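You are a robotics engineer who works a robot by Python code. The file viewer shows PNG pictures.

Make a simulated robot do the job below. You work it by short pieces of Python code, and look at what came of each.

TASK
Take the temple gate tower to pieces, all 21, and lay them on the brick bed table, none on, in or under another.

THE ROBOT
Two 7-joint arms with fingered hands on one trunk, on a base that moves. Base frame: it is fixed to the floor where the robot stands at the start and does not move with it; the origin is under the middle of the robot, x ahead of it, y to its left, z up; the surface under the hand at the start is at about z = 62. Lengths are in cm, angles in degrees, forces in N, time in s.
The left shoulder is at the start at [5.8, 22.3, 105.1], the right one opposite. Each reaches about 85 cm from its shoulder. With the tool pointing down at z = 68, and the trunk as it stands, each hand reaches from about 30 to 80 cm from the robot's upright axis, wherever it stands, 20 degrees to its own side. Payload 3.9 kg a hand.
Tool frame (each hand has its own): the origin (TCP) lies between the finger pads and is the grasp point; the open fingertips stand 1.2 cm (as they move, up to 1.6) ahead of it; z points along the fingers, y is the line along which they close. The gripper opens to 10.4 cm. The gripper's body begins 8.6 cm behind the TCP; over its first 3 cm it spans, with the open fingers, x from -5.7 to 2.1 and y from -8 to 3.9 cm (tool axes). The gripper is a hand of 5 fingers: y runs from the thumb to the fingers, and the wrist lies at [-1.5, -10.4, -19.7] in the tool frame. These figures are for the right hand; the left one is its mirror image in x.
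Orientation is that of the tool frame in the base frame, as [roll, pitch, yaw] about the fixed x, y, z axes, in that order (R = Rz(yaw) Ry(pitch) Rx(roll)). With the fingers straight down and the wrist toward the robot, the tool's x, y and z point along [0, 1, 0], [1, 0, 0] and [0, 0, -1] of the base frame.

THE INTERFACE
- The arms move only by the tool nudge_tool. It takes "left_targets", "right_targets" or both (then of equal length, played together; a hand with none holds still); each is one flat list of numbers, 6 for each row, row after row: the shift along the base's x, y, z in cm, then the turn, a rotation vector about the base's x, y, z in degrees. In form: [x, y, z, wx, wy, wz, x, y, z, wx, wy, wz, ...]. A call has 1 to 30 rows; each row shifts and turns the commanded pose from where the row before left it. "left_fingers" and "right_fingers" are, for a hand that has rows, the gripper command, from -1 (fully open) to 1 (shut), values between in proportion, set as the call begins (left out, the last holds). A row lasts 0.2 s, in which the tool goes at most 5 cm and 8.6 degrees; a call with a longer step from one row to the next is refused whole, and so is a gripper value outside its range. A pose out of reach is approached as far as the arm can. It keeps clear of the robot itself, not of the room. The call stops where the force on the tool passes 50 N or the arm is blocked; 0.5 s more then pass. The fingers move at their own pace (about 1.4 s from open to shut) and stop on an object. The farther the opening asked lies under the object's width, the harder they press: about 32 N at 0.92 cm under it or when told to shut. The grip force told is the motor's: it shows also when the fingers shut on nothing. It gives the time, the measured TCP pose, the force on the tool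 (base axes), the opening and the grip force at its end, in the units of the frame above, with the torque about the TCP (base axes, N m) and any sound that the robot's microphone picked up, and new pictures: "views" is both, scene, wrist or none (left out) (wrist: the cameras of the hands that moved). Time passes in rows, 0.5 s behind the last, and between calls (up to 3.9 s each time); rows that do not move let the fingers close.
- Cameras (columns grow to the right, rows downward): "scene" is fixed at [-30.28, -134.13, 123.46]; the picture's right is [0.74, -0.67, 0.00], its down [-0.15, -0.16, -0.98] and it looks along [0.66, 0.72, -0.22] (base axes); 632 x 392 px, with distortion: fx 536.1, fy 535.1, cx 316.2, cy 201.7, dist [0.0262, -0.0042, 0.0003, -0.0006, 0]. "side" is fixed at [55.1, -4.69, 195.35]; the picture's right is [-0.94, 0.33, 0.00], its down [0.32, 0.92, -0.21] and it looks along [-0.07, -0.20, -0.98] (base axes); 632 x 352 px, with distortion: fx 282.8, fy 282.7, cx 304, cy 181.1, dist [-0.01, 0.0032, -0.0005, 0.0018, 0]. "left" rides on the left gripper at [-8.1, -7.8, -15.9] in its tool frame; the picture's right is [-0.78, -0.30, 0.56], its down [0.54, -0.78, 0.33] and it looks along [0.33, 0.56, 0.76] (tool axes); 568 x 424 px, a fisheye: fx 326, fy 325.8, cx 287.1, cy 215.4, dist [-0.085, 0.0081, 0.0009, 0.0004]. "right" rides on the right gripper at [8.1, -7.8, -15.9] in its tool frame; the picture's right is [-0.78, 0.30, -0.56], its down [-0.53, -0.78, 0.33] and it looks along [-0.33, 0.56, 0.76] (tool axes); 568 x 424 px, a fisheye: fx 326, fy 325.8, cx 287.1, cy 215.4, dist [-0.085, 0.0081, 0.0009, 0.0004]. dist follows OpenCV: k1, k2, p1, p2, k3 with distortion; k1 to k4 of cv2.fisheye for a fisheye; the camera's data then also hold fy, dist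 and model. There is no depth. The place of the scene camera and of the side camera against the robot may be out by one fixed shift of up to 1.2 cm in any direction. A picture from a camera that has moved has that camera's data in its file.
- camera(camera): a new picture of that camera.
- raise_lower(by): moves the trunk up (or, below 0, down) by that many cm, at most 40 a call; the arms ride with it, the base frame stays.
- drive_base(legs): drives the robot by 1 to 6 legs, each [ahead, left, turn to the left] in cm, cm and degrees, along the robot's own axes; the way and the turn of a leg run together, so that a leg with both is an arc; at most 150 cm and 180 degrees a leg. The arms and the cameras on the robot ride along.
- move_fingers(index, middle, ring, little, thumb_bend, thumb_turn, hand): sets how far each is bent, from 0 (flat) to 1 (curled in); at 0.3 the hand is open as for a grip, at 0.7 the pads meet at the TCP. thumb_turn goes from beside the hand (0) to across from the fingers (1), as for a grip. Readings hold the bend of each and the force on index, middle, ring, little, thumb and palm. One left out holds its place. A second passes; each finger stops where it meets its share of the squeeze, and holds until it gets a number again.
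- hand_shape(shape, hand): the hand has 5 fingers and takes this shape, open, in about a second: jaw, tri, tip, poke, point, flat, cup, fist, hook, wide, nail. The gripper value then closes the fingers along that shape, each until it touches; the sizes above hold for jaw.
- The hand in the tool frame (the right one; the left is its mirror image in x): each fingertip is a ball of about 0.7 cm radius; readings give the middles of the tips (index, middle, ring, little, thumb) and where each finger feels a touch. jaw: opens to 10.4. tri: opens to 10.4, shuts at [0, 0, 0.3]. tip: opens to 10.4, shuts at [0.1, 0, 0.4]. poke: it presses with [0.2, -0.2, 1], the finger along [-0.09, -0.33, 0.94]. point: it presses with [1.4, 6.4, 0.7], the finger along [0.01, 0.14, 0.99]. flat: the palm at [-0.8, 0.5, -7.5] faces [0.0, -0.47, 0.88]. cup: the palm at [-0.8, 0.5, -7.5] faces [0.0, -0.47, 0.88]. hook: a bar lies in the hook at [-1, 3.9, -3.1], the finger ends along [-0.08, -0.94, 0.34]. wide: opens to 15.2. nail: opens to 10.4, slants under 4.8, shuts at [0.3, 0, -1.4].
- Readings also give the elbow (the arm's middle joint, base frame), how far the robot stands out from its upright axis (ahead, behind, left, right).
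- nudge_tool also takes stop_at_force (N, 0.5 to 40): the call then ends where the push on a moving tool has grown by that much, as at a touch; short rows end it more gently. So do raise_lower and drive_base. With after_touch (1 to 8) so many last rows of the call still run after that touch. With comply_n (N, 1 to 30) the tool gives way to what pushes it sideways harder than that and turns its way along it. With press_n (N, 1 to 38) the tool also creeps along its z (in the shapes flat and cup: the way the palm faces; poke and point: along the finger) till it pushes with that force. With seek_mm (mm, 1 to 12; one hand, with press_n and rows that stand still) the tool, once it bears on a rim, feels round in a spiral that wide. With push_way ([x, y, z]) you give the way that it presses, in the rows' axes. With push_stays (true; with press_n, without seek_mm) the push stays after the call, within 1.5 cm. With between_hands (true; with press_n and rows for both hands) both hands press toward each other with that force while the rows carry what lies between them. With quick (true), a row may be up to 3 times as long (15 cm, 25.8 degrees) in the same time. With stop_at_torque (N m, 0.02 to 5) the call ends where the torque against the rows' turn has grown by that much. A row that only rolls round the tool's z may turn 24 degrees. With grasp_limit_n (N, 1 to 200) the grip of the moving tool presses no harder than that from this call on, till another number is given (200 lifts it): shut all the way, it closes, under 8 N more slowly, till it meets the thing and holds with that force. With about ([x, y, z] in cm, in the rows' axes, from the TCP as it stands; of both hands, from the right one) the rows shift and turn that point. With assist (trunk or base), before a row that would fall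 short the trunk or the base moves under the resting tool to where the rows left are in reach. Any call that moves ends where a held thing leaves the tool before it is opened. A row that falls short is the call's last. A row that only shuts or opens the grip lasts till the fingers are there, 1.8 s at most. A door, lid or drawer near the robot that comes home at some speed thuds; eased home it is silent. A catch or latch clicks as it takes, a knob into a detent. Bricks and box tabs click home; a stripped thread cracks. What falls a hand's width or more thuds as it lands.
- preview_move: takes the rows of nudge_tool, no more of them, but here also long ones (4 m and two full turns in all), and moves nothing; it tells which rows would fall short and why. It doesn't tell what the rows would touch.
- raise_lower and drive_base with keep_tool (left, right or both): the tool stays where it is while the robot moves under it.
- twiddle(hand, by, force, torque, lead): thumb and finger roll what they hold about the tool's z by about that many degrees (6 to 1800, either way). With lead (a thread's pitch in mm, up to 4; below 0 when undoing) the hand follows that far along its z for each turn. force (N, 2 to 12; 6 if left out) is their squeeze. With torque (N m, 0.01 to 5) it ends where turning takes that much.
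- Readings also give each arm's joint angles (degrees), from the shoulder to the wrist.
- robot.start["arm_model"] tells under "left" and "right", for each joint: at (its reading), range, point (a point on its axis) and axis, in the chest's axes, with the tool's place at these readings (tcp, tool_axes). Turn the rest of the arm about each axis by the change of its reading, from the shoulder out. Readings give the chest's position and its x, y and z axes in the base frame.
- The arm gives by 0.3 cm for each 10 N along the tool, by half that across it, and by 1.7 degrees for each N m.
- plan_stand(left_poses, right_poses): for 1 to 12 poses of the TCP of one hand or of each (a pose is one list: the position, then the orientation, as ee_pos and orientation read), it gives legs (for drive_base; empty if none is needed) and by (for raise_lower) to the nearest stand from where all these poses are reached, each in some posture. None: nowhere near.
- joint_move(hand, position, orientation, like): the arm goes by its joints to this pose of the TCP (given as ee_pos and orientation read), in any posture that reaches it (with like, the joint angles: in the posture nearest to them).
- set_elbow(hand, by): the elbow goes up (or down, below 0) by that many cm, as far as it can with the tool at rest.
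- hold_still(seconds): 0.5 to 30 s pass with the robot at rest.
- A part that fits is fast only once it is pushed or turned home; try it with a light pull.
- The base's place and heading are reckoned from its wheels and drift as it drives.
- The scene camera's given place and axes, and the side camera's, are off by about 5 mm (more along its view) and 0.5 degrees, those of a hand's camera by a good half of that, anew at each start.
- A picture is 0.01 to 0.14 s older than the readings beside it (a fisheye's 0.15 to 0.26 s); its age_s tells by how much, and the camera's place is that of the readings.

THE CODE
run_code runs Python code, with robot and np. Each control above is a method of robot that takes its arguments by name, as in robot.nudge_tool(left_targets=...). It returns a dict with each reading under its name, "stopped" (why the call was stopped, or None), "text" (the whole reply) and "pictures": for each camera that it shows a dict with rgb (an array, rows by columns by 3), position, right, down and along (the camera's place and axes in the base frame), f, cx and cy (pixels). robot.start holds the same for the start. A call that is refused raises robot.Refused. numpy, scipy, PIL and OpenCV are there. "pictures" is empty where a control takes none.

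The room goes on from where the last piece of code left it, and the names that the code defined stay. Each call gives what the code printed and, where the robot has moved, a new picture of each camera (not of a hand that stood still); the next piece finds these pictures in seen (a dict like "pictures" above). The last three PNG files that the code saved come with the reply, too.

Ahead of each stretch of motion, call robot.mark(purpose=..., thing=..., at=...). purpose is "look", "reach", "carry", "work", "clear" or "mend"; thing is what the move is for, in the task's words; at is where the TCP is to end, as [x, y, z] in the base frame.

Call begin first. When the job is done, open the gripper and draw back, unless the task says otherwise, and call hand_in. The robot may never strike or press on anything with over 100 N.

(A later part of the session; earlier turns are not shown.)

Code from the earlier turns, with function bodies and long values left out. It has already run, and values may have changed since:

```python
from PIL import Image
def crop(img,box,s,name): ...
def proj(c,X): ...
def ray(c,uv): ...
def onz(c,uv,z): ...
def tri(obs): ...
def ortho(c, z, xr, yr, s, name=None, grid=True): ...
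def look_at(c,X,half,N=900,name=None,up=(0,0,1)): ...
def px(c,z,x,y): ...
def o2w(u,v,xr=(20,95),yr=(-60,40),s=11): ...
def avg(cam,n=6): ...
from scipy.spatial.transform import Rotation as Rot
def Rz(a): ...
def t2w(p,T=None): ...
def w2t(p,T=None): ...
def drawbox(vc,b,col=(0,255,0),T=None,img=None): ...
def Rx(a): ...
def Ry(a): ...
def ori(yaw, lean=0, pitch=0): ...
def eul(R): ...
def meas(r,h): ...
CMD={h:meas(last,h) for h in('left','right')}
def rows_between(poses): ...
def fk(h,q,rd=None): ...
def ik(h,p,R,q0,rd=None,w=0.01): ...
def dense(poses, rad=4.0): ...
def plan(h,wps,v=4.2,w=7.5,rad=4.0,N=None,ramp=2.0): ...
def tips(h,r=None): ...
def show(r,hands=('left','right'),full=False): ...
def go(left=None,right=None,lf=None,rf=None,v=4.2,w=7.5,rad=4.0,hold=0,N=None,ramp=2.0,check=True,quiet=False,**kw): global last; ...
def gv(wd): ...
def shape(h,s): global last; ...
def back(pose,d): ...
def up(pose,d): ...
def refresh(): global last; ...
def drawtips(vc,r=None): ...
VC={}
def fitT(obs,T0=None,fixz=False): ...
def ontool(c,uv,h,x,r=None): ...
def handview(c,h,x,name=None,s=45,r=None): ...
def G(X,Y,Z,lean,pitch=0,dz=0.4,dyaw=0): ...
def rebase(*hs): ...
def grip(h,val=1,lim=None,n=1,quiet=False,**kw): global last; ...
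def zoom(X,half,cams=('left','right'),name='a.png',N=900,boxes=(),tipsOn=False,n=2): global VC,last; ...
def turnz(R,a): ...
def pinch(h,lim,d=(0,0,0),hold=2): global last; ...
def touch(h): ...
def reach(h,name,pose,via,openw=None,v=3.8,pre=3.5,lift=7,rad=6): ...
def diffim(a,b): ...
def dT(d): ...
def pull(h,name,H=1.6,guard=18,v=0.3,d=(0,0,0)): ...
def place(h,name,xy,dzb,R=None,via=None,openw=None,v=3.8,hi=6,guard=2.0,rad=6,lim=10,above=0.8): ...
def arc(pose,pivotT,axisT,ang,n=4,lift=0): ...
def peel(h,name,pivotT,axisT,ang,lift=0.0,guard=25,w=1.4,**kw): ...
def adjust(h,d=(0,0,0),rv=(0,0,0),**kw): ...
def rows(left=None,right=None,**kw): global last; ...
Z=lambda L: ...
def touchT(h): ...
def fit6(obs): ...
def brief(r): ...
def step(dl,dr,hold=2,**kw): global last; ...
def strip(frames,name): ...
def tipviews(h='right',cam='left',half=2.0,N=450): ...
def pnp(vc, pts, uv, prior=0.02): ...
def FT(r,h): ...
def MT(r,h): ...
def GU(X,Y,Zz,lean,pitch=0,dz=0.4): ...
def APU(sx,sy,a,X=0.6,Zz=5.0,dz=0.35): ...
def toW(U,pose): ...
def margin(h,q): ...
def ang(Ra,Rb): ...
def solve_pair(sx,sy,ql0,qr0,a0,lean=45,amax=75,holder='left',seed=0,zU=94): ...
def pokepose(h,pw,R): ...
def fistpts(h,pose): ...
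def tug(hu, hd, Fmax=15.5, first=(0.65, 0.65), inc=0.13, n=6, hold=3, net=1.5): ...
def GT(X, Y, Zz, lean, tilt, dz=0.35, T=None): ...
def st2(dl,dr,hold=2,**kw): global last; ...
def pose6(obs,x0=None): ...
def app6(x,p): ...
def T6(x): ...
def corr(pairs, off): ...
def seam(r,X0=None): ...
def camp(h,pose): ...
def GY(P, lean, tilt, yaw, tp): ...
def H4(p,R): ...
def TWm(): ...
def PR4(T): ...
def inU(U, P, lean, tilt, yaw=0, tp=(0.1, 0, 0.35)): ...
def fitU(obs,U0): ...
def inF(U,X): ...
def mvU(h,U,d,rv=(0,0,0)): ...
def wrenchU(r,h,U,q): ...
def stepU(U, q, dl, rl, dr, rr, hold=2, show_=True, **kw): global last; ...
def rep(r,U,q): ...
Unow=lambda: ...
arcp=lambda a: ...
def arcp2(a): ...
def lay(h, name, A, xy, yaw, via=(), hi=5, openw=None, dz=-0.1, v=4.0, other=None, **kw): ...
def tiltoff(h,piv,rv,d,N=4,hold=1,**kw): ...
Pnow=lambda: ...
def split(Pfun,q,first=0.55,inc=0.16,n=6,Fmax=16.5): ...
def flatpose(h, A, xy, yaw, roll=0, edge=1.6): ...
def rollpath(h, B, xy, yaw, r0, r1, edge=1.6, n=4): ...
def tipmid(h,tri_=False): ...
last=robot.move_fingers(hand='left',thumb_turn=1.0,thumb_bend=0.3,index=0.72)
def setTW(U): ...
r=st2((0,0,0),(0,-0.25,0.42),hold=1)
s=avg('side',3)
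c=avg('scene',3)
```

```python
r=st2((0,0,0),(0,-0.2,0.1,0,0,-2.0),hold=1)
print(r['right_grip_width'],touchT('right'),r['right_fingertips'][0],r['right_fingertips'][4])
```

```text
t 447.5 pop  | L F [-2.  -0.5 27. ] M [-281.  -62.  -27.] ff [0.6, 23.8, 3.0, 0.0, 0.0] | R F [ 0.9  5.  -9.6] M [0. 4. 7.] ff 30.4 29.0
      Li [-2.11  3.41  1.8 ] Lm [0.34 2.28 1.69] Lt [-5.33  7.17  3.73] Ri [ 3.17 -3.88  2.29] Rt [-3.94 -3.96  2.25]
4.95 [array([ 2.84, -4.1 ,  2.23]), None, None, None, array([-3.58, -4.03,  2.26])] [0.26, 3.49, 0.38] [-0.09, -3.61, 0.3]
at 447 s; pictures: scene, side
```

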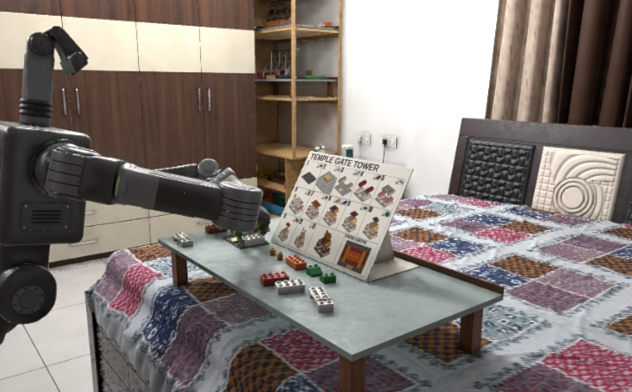

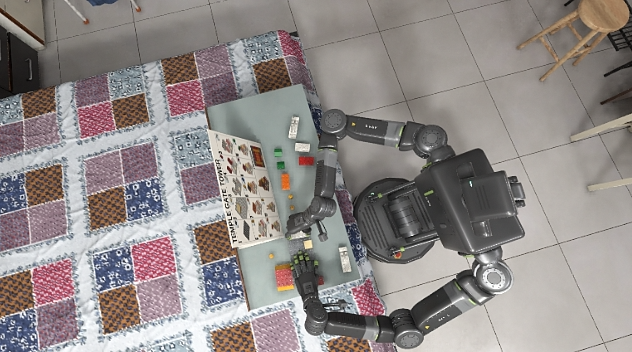

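```python
for k in range(3):
    r=st2((0,0,0),(0,-0.1,0.22),hold=1)
    if abs(FT(r,'right')[2])<4: break
print(r['right_grip_width'],touchT('right'))
zoom(t2w([0,-4,2]),6,n=3)
```

```text
t 448.2   | L F [-2.9 -1.  26.8] M [-282.  -65.  -26.] ff [0.0, 24.9, 2.4, 0.0, 0.1] | R F [  2.4   3.7 -11.1] M [2. 0. 9.] ff 30.2 28.4
      Li [-2.1   3.15  1.82] Lm [0.34 2.24 1.73] Lt [-5.34  7.13  3.76] Ri [ 3.27 -4.11  2.36] Rt [-3.86 -3.92  2.48]
t 448.7   | L F [-2.8  0.1 24.9] M [-280.  -56.  -26.] ff [0.3, 24.3, 1.9, 0.0, 0.0] | R F [  1.9   5.  -11.5] M [ 3. -1. 10.] ff 30.1 28.6
      Li [-2.08  3.38  1.89] Lm [0.3  2.19 1.76] Lt [-5.34  7.21  3.71] Ri [ 3.13 -4.16  2.31] Rt [-4.   -3.99  2.43]
t 449.3   | L F [-2.8  0.8 27.2] M [-289.  -61.  -28.] ff [0.0, 24.8, 2.6, 0.1, 0.1] | R F [  1.8   5.6 -11.5] M [ 3. -5.  8.] ff 30.2 28.5
      Li [-2.1   3.38  1.97] Lm [0.29 2.19 1.84] Lt [-5.36  7.21  3.77] Ri [ 3.   -4.11  2.72] Rt [-4.17 -3.89  2.79]
4.91 [array([ 2.7 , -4.09,  2.76]), None, None, None, array([-3.7 , -3.8 ,  2.85])]
at 449 s; pictures: scene, right, side, a.png
```

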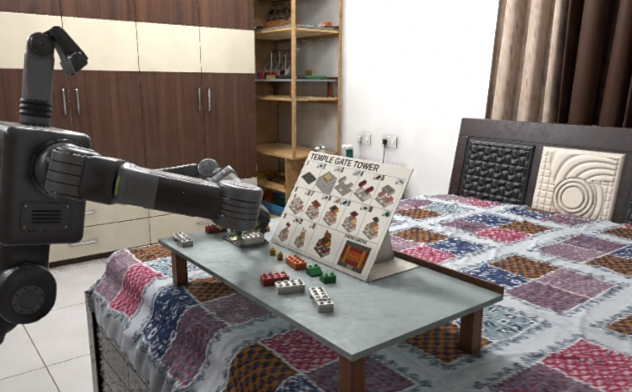

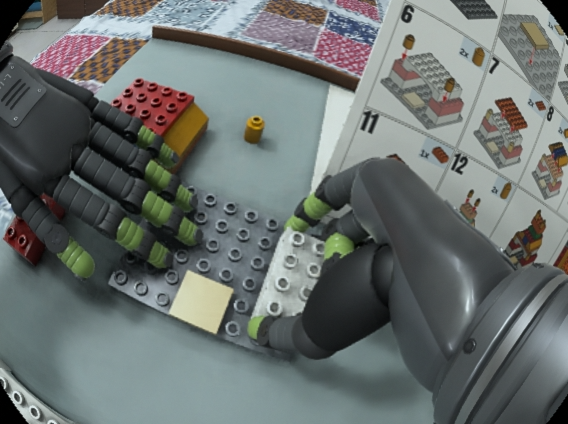

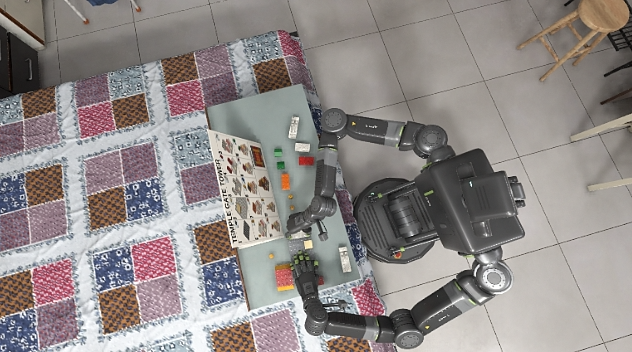

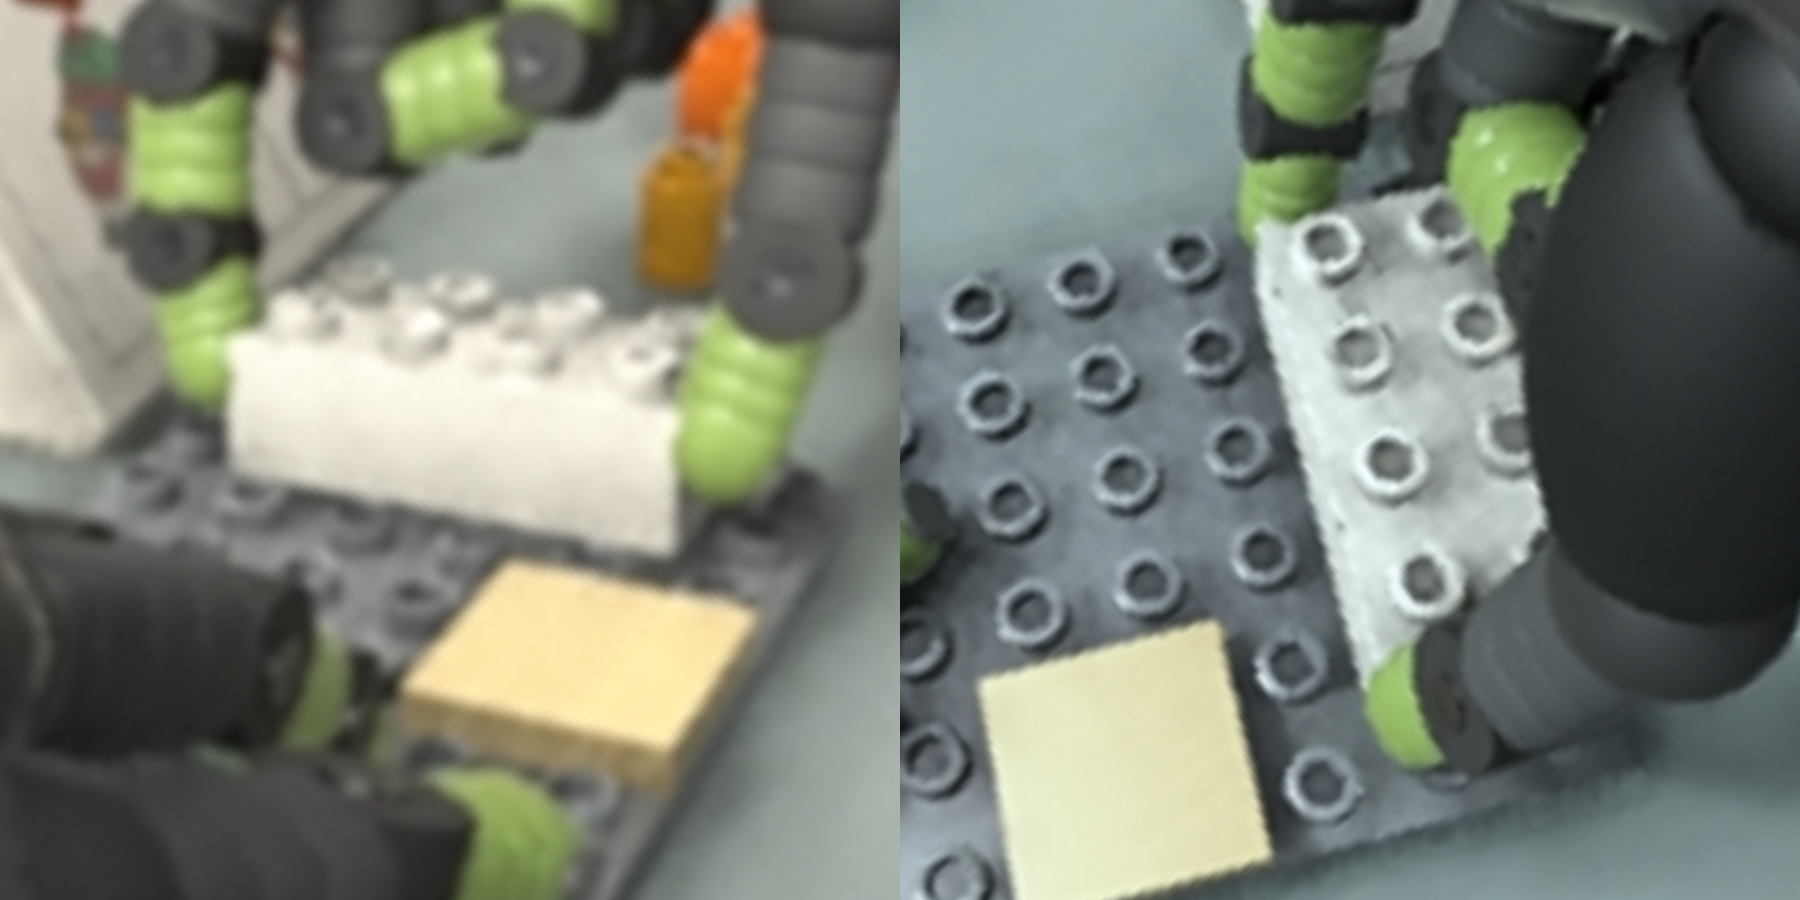

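```python
r=st2((0,0,-0.6),(0,-0.03,0.1),hold=2)
print(r['right_grip_width'],touchT('right'))
zoom(t2w([0,-4,2]),6,n=3)
```

```text
t 451.1   | L F [-2.2  0.7 30. ] M [-309.  -71.  -22.] ff [0.4, 24.8, 4.5, 0.1, 0.0] | R F [-0.  -0.1 -0.2] M [-0.  1.  0.] ff 28.7 28.6
      Li [-2.14  3.    1.68] Lm [0.29 2.1  1.6 ] Lt [-5.4   7.1   3.43] Ri [ 3.25 -4.6   3.33] Rt [-3.9  -4.17  3.45]
4.89 [array([ 2.82, -4.51,  3.33]), None, None, None, array([-3.51, -4.19,  3.42])]
at 451 s; pictures: scene, right, left, side, a.png
```

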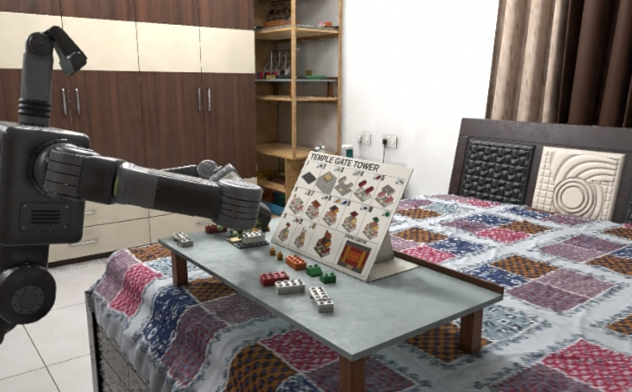

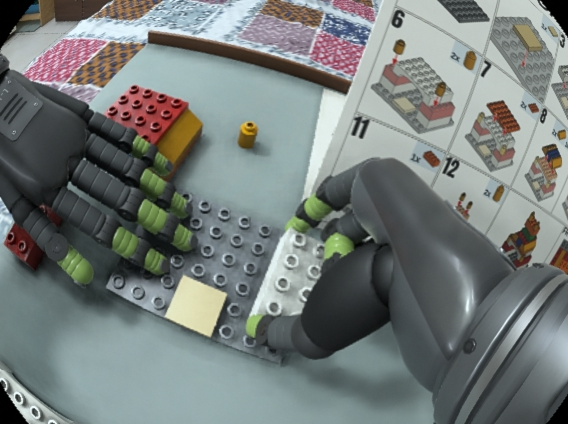

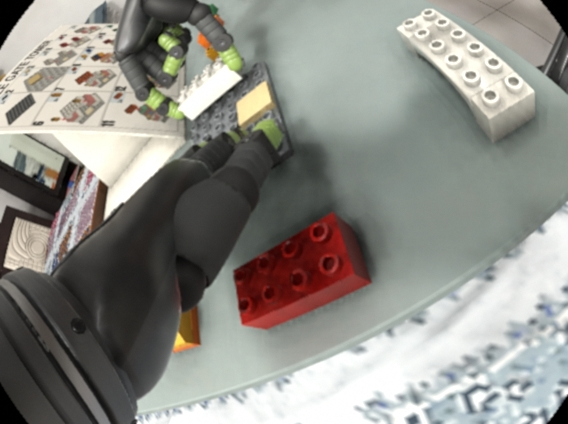

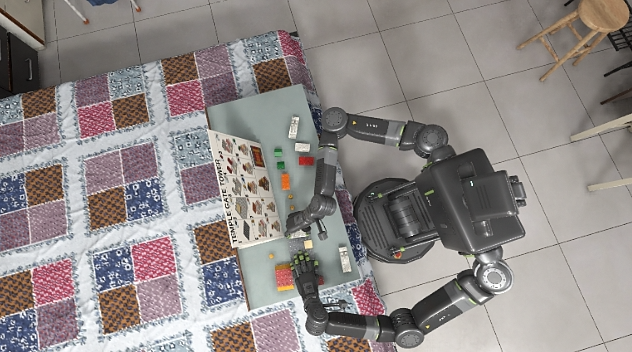

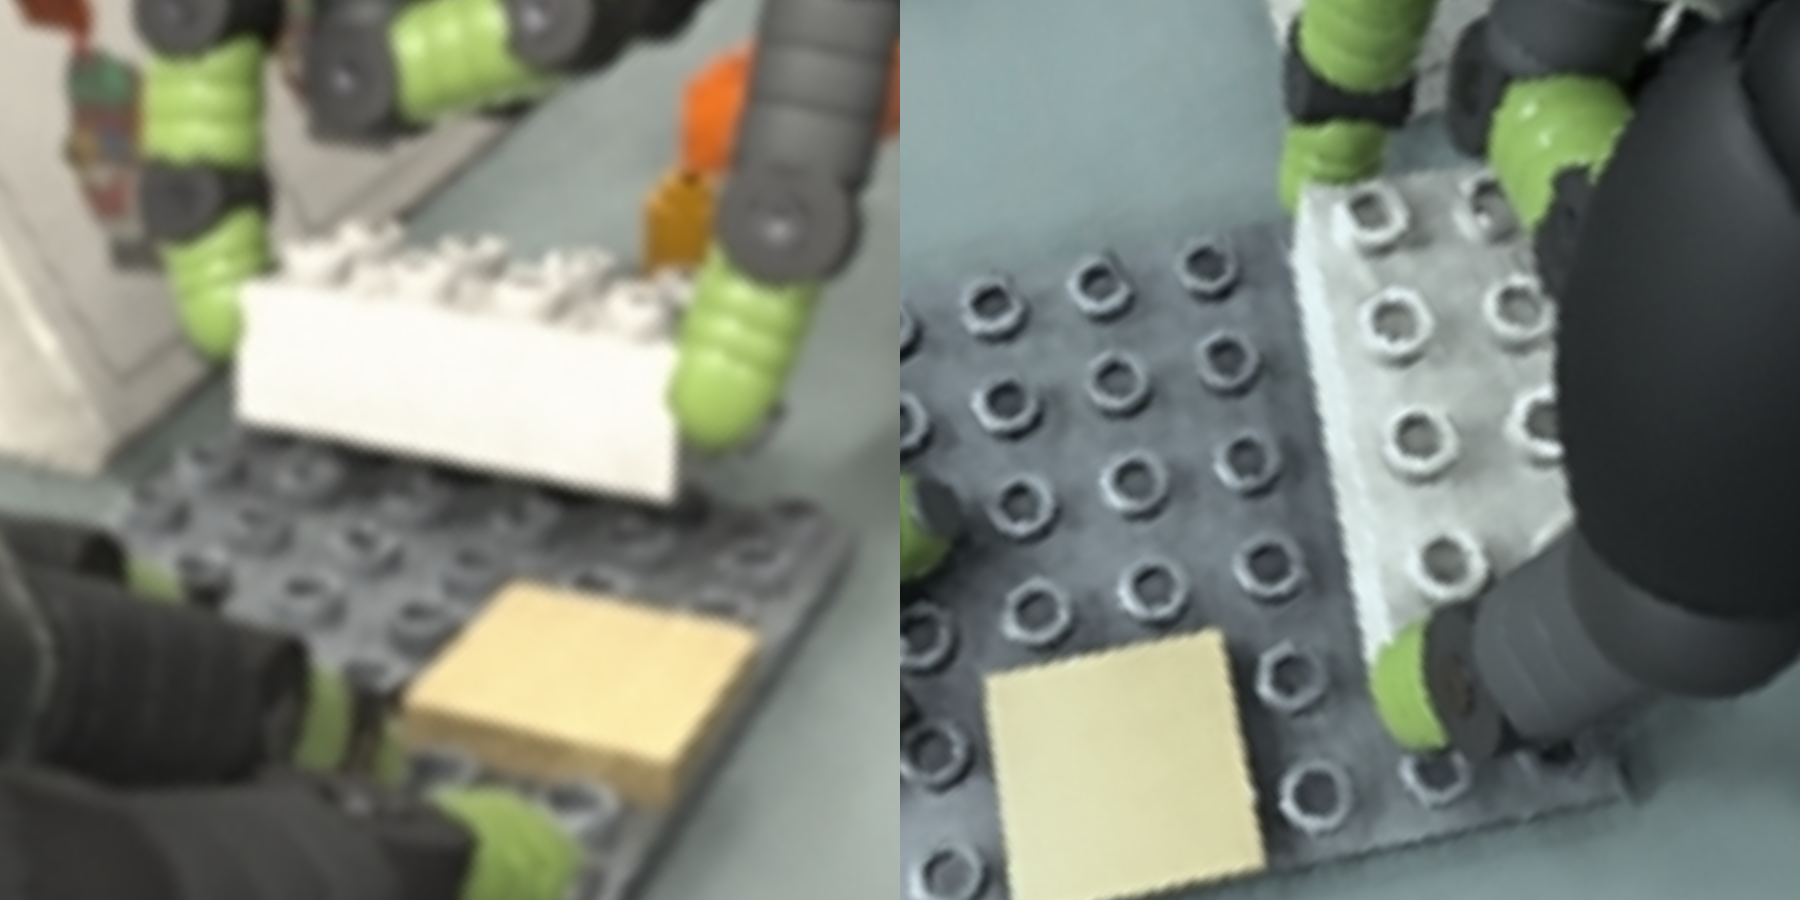

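```python
L,Rr_=VC['left'],VC['right']
obs=[(L,(3.2,1.6,1.92),(246,284)),(L,(3.2,1.6,0),(236,417)),(L,(-3.2,1.6,1.92),(676,347)),(L,(-3.2,1.6,0),(672,503))]+[(Rr_,(x,.8,2.33),uv) for x,uv in zip((2.4,.8,-.8,-2.4),((470,213),(494,322),(519,437),(547,561)))]+[(Rr_,(.8,-.8,2.33),(616,305)),(Rr_,(3.2,1.6,1.92),(404,186))]
A=fitU(obs,TWm()@T6([0,-4.8,1.5,8,0,0]))
A2=fitU(obs[4:],A); A3=fitU(obs[:4],A)
print(inF(A,tips('right'))[[0,4]])
P=flatpose('right',A,(44.0,-32.3),-20); print(P[0], np.degrees(Rot.from_matrix(P[1]@ori(-20,0,0).T).as_rotvec()))
```

```text
d [-0.25 -0.28  0.38 -0.    0.68 -4.17] rms 3.8
  d [ 0.57 -0.5  -0.72 -7.1  -4.    1.51] rms 1.3
  d [-0.2   0.34  0.08  1.03  0.3  -2.43] rms 3.0
[[ 3.42  0.99  1.44]
 [-3.74  0.91  1.41]]
[ 44.18 -31.56  78.  ] [11.   -4.94  2.03]
at 451 s; pictures: none, as the robot has not moved
```

```python
p,R=CMD['right']
ok=lay('right','right white brick',A,(44.0,-32.3),-20,via=[(p+[-0.5,0,2.6],R),(np.array([50,-19,83.5]),P[1])],hi=4.5,openw=8.0,dz=-0.15,left=[up(CMD['left'],2.3)])
print(ok); show(last)
zoom(np.array([44,-32.3,77]),7,cams=('right','scene'),n=3)
```

```text
right white brick F [-0.8, -1.6, 7.4] dz 0.12
True
L p [58.85  8.98 75.59] T [-1.8  13.37 -0.66] err [-0.17  0.01  0.52] [-2.8 -0.2 -0.3] F [-1.9, 5.7, 11.4] M [-1.41, -0.06, -0.14] w 0.0 g 0.1 ff [0.6, 18.2, 0.4, 0.1, 0.0, 0.0]
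R p [ 44.18 -31.79  78.14] T [-10.09 -29.15   1.89] err [ 0.   -0.23  0.41] [ 0.4 -0.1  0.3] F [0.2, 0.1, 0.0] M [-0.04, -0.02, -0.02] w 7.8 g 0.1 ff [0.1, 0.1, 0.0, 0.0, 0.0, 0.0]
at 459 s; pictures: scene, right, left, side, a.png
```

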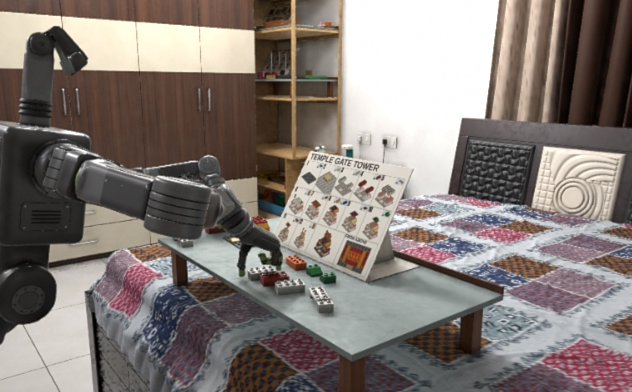

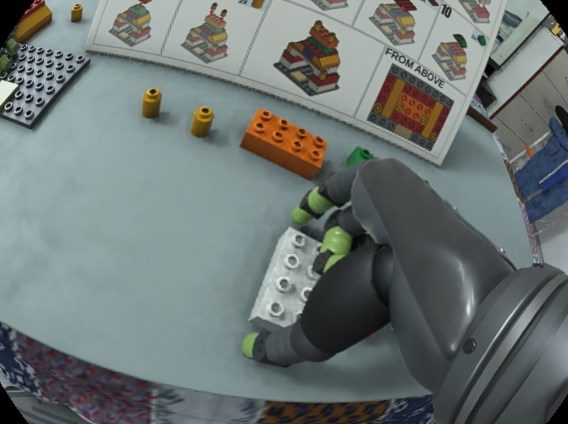

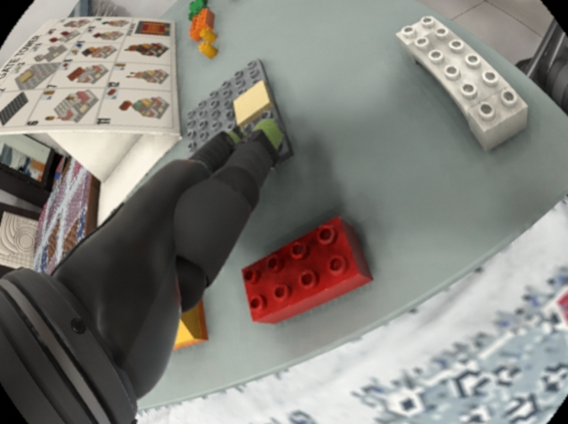

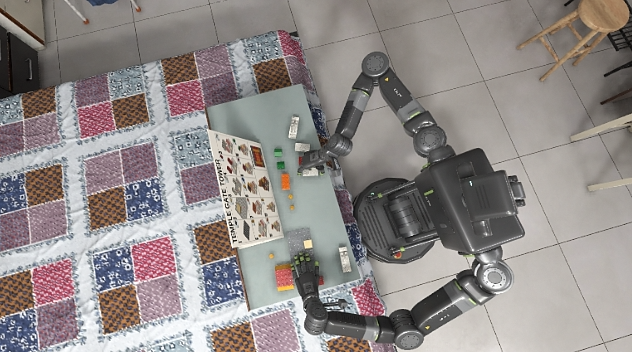

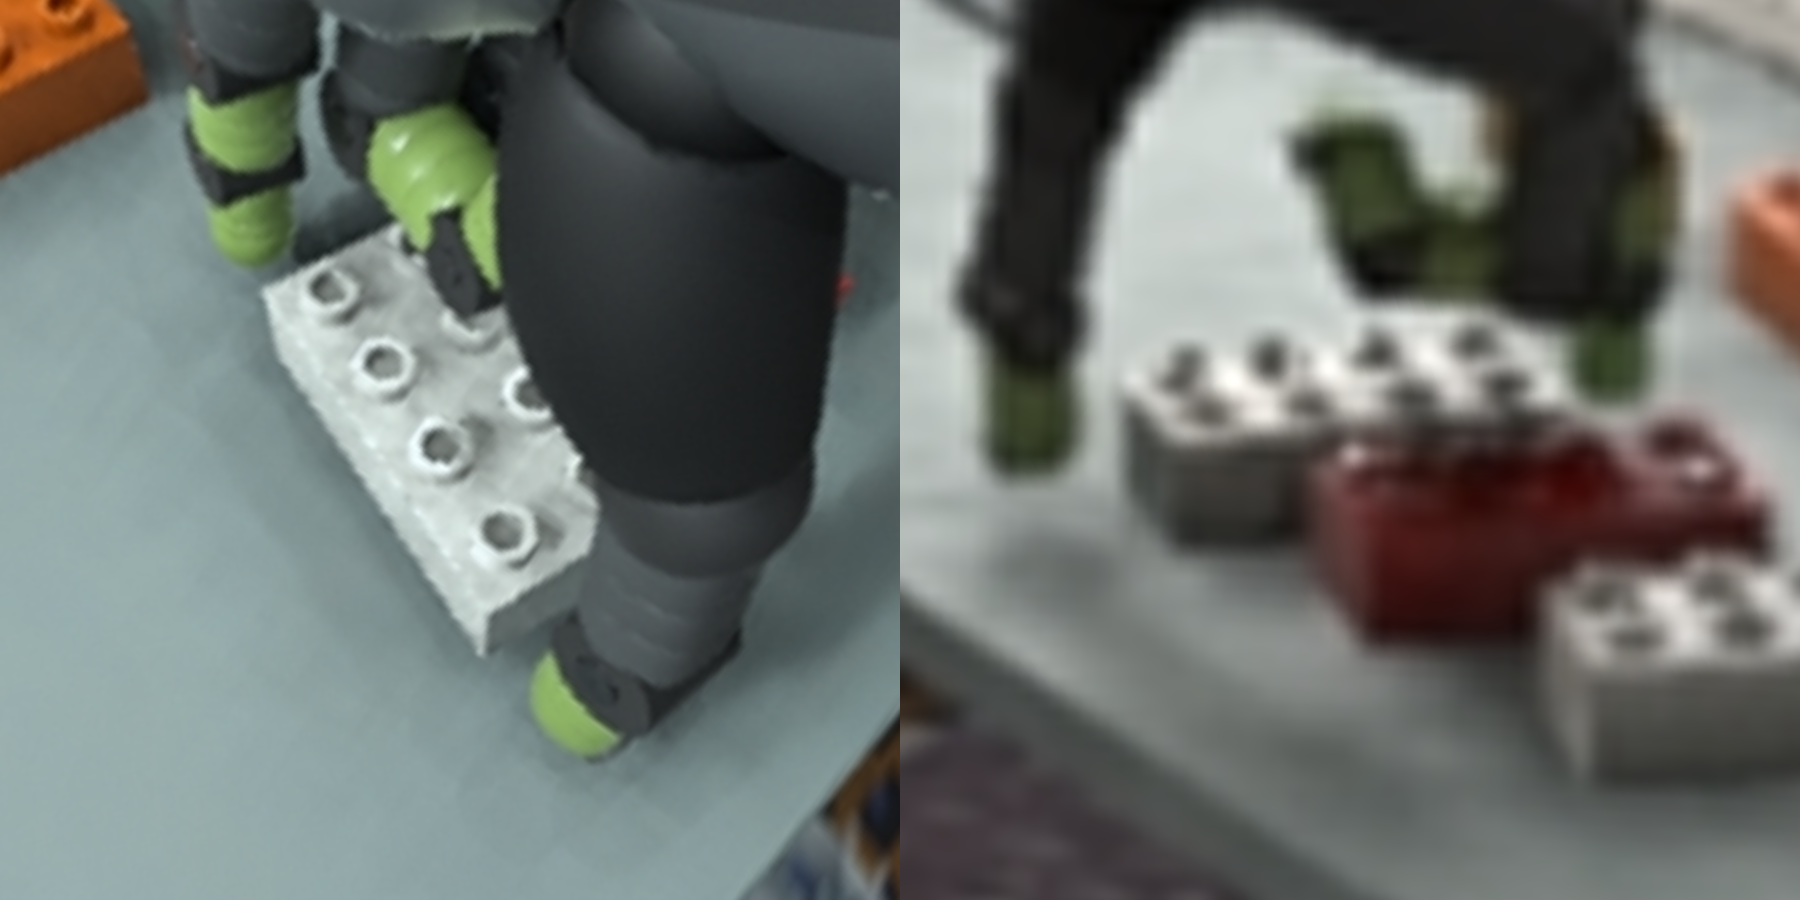

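```python
p,R=CMD['right']
Pt=GY((-3.2,0,1.2),-4,0,0,(0,0,0))
print(np.linalg.norm(camp('right',Pt)-camp('left',CMD['left'])))
robot.mark(purpose='reach',thing='tan tile',at=Pt[0].tolist())
r=go(right=[(p+[0,0,5],R),(np.array([52,-10,83.]),Pt[1]),up(Pt,4.5)],rad=4,v=4)
shape('right','nail')
zoom(t2w([-3.2,0,3]),7,n=3)
```

```text
12.912250802852459
R p [55.54 -3.97 81.83] T [-3.1   0.07  5.58] err [ 0.11  0.05 -0.12] [-0.1 -0.2  0. ] F [0.1, -0.2, 0.5] M [-0.03, -0.01, -0.01] w 7.8 g 0.1 ff [0.1, 0.0, 0.1, 0.0, 0.1, 0.0]
right nail [[0.04, 5.43, 0.38], [-0.98, -0.49, -4.69], [-2.48, -0.73, -5.6], [-3.53, -0.85, -6.16], [-0.07, -5.91, 0.28]] [0.32, 0.93, 0.95, 0.96, 0.3, 0.97] 10.0
at 462 s; pictures: scene, right, left, side, a.png
```

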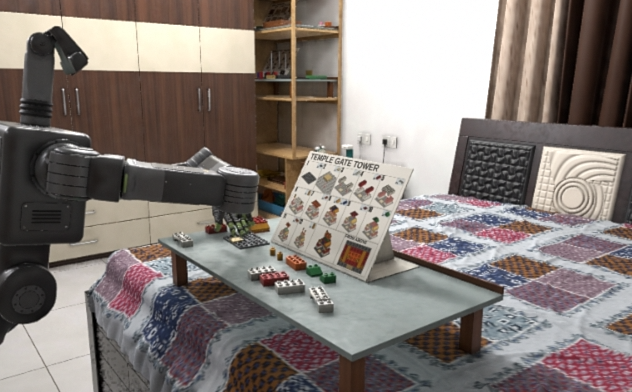

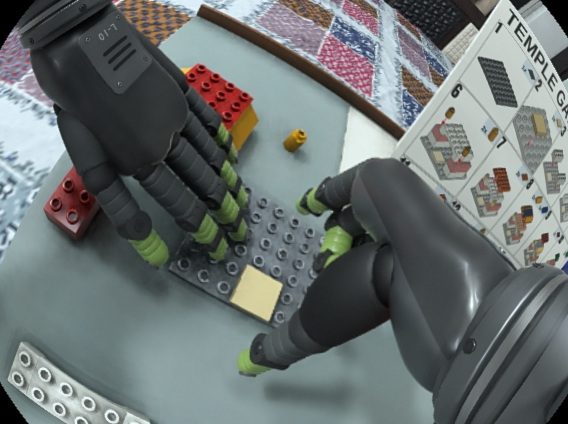

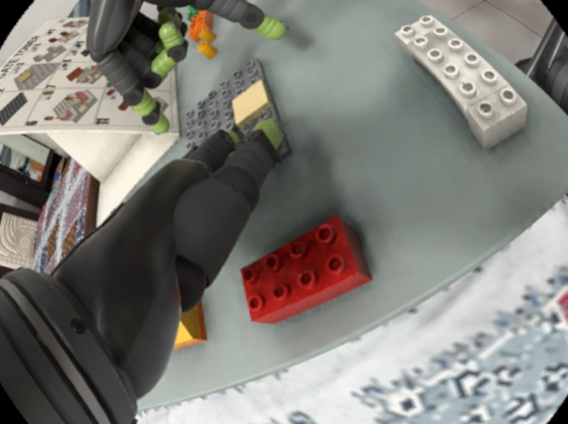

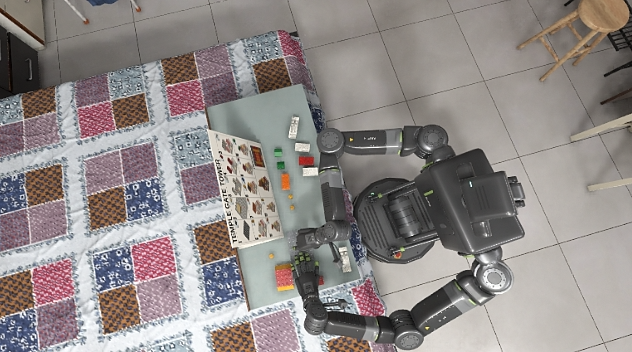

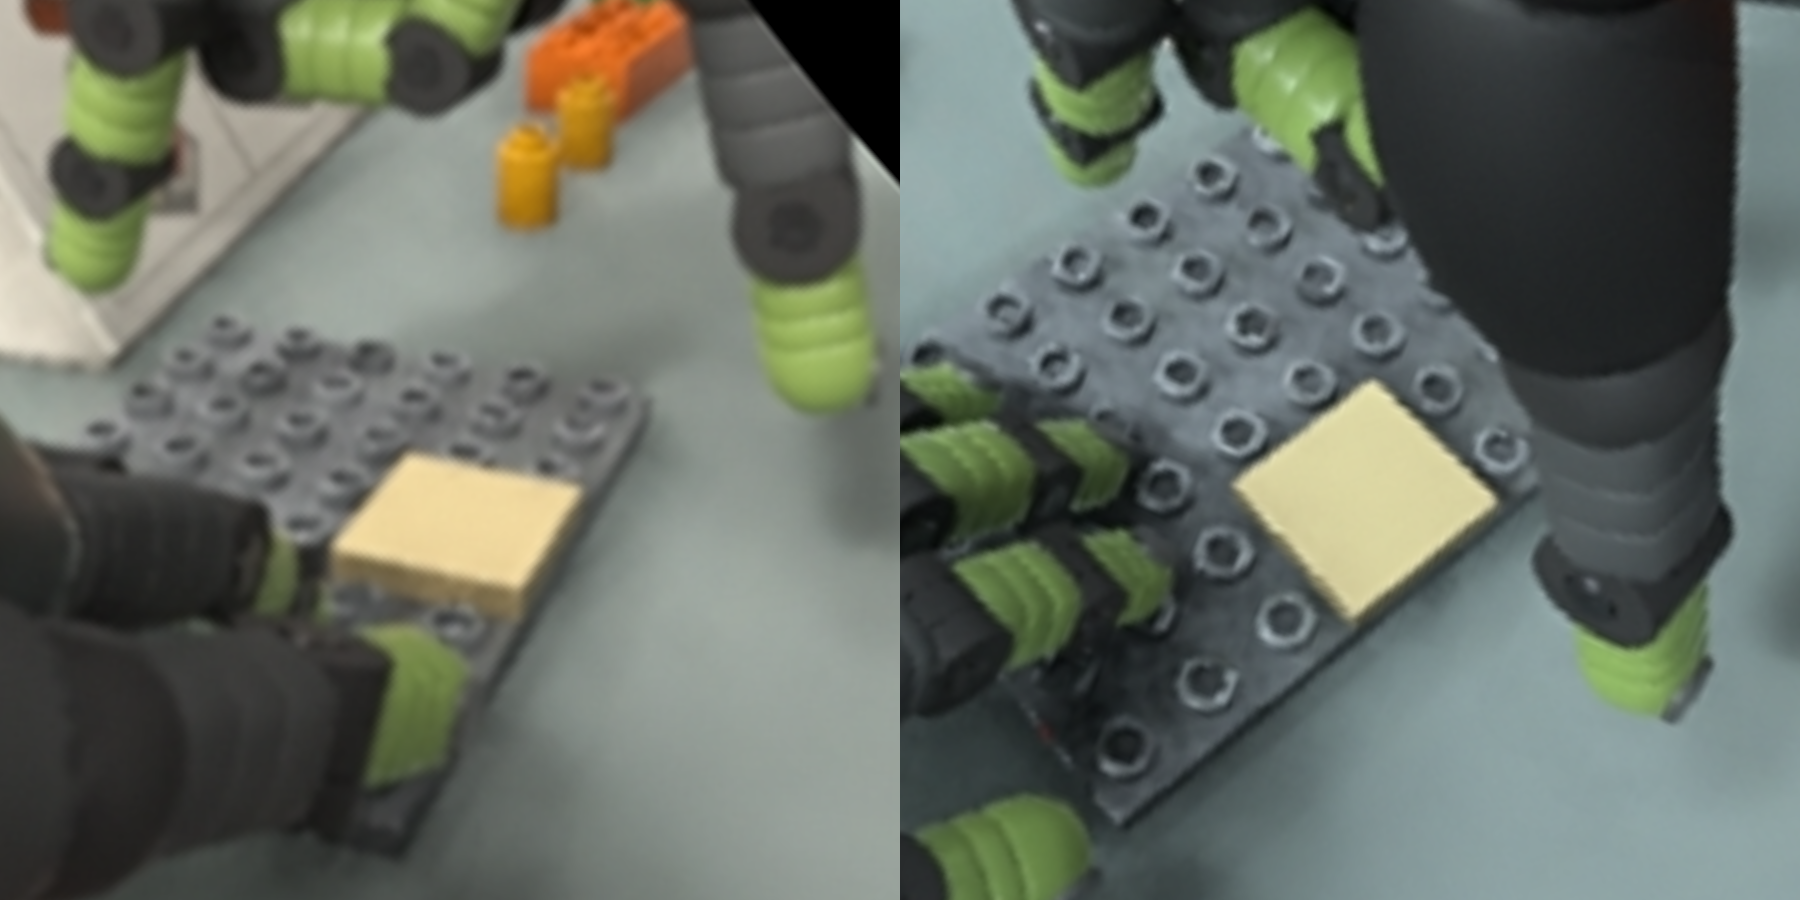

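```python
L,Rr_=VC['left'],VC['right']
obs=[(L,(-1.6,-1.6,1.28),(406,452)),(L,(-4.8,-1.6,1.28),(585,487)),(L,(-1.6,1.6,1.28),(333,548)),(L,(-4.8,1.6,1.28),(520,588)),(L,(-4.8,-6.4,.64),(648,392)),
(Rr_,(-1.6,1.6,1.28),(333,485)),(Rr_,(-1.6,-1.6,1.28),(474,378)),(Rr_,(-4.8,-1.6,1.28),(598,496)),(Rr_,(-4.8,1.6,1.28),(450,613)),(Rr_,(-4.8,6.4,.64),(222,820))]
U=fitU(obs,TWm()); UL=fitU(obs[:5],TWm()); UR=fitU(obs[5:],TWm())
setTW(U)
Pt=GY((-3.2,0,1.2),-4,0,0,(0,0,0))
r=go(right=[up(Pt,1.6)],rf=gv(4.2),N=5,hold=2)
print(r['right_fingertips'],r['right_grip_width'],w2t(tips('right'))[[0,4]])
zoom(t2w([-3.2,0,2]),4.5,n=3)
```

```text
d [-0.12 -0.29  0.29 -0.36  0.91 -0.63] rms 4.4
  d [ 0.11 -0.86  0.05 -1.2  -0.52 -0.59] rms 1.5
  d [-0.   -0.63 -0.56 -3.79  4.08 -2.31] rms 0.7
R p [55.37 -4.35 78.97] T [-3.09 -0.07  2.72] err [ 0.1  -0.09 -0.08] [ 0.  -0.4  0.4] F [1.0, 0.2, 0.1] M [-0.01, 0.0, 0.03] w 4.24 g 0.0 ff [0.0, 0.1, 0.0, 0.0, 0.1, 0.0]
[[0.09, 2.79, -1.34], [-0.98, -0.49, -4.69], [-2.51, -0.63, -5.55], [-3.78, -0.81, -6.08], [0.05, -2.89, -1.56]] 4.24 [[-0.31 -0.06  4.08]
 [-5.99 -0.15  4.26]]
at 465 s; pictures: scene, right, side, a.png
```

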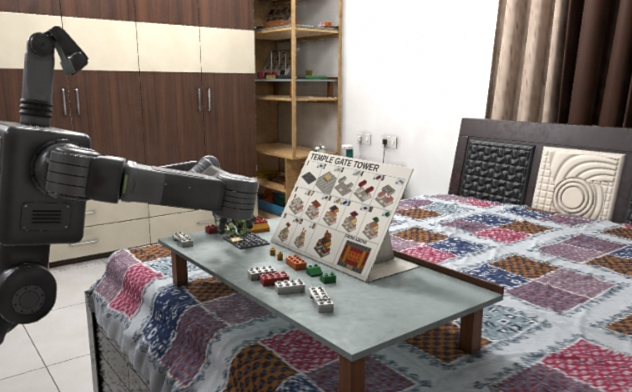

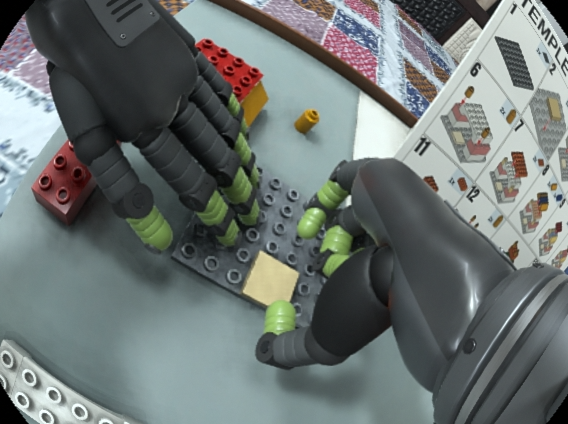

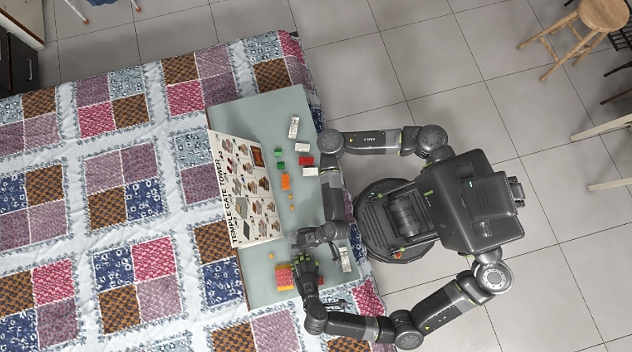

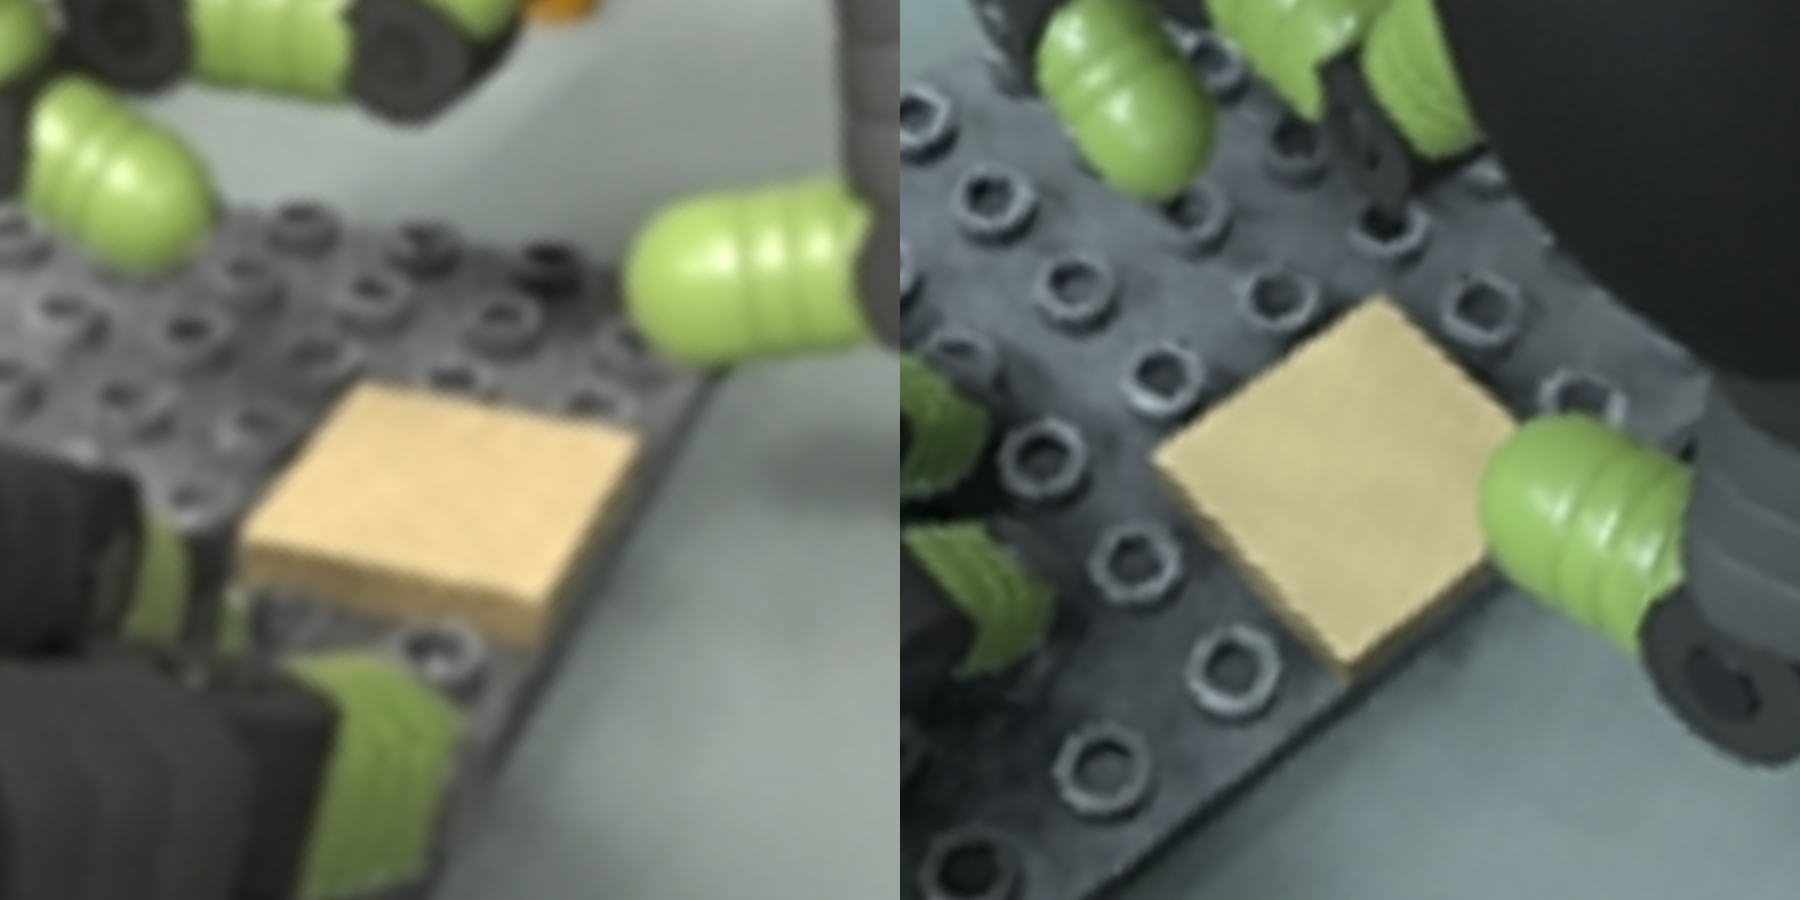

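```python
Pt=GY((-3.3,-0.7,2.05),0,1.5,0,(0.07,0,-1.4))
r=go(right=[up(Pt,0.75)],left=[up(CMD['left'],-1.3)],N=4,hold=0,quiet=True)
print(w2t(tips('right'))[[0,4]].round(2),FT(r,'right'),FT(r,'left'))
zoom(t2w([-3.2,0,1.5]),4,n=3)
```

```text
[[-0.53 -0.7   2.76]
 [-6.21 -0.75  2.84]] [ 0.59 -0.51  0.  ] [-4.38  6.27 21.6 ]
at 467 s; pictures: scene, right, left, side, a.png
```

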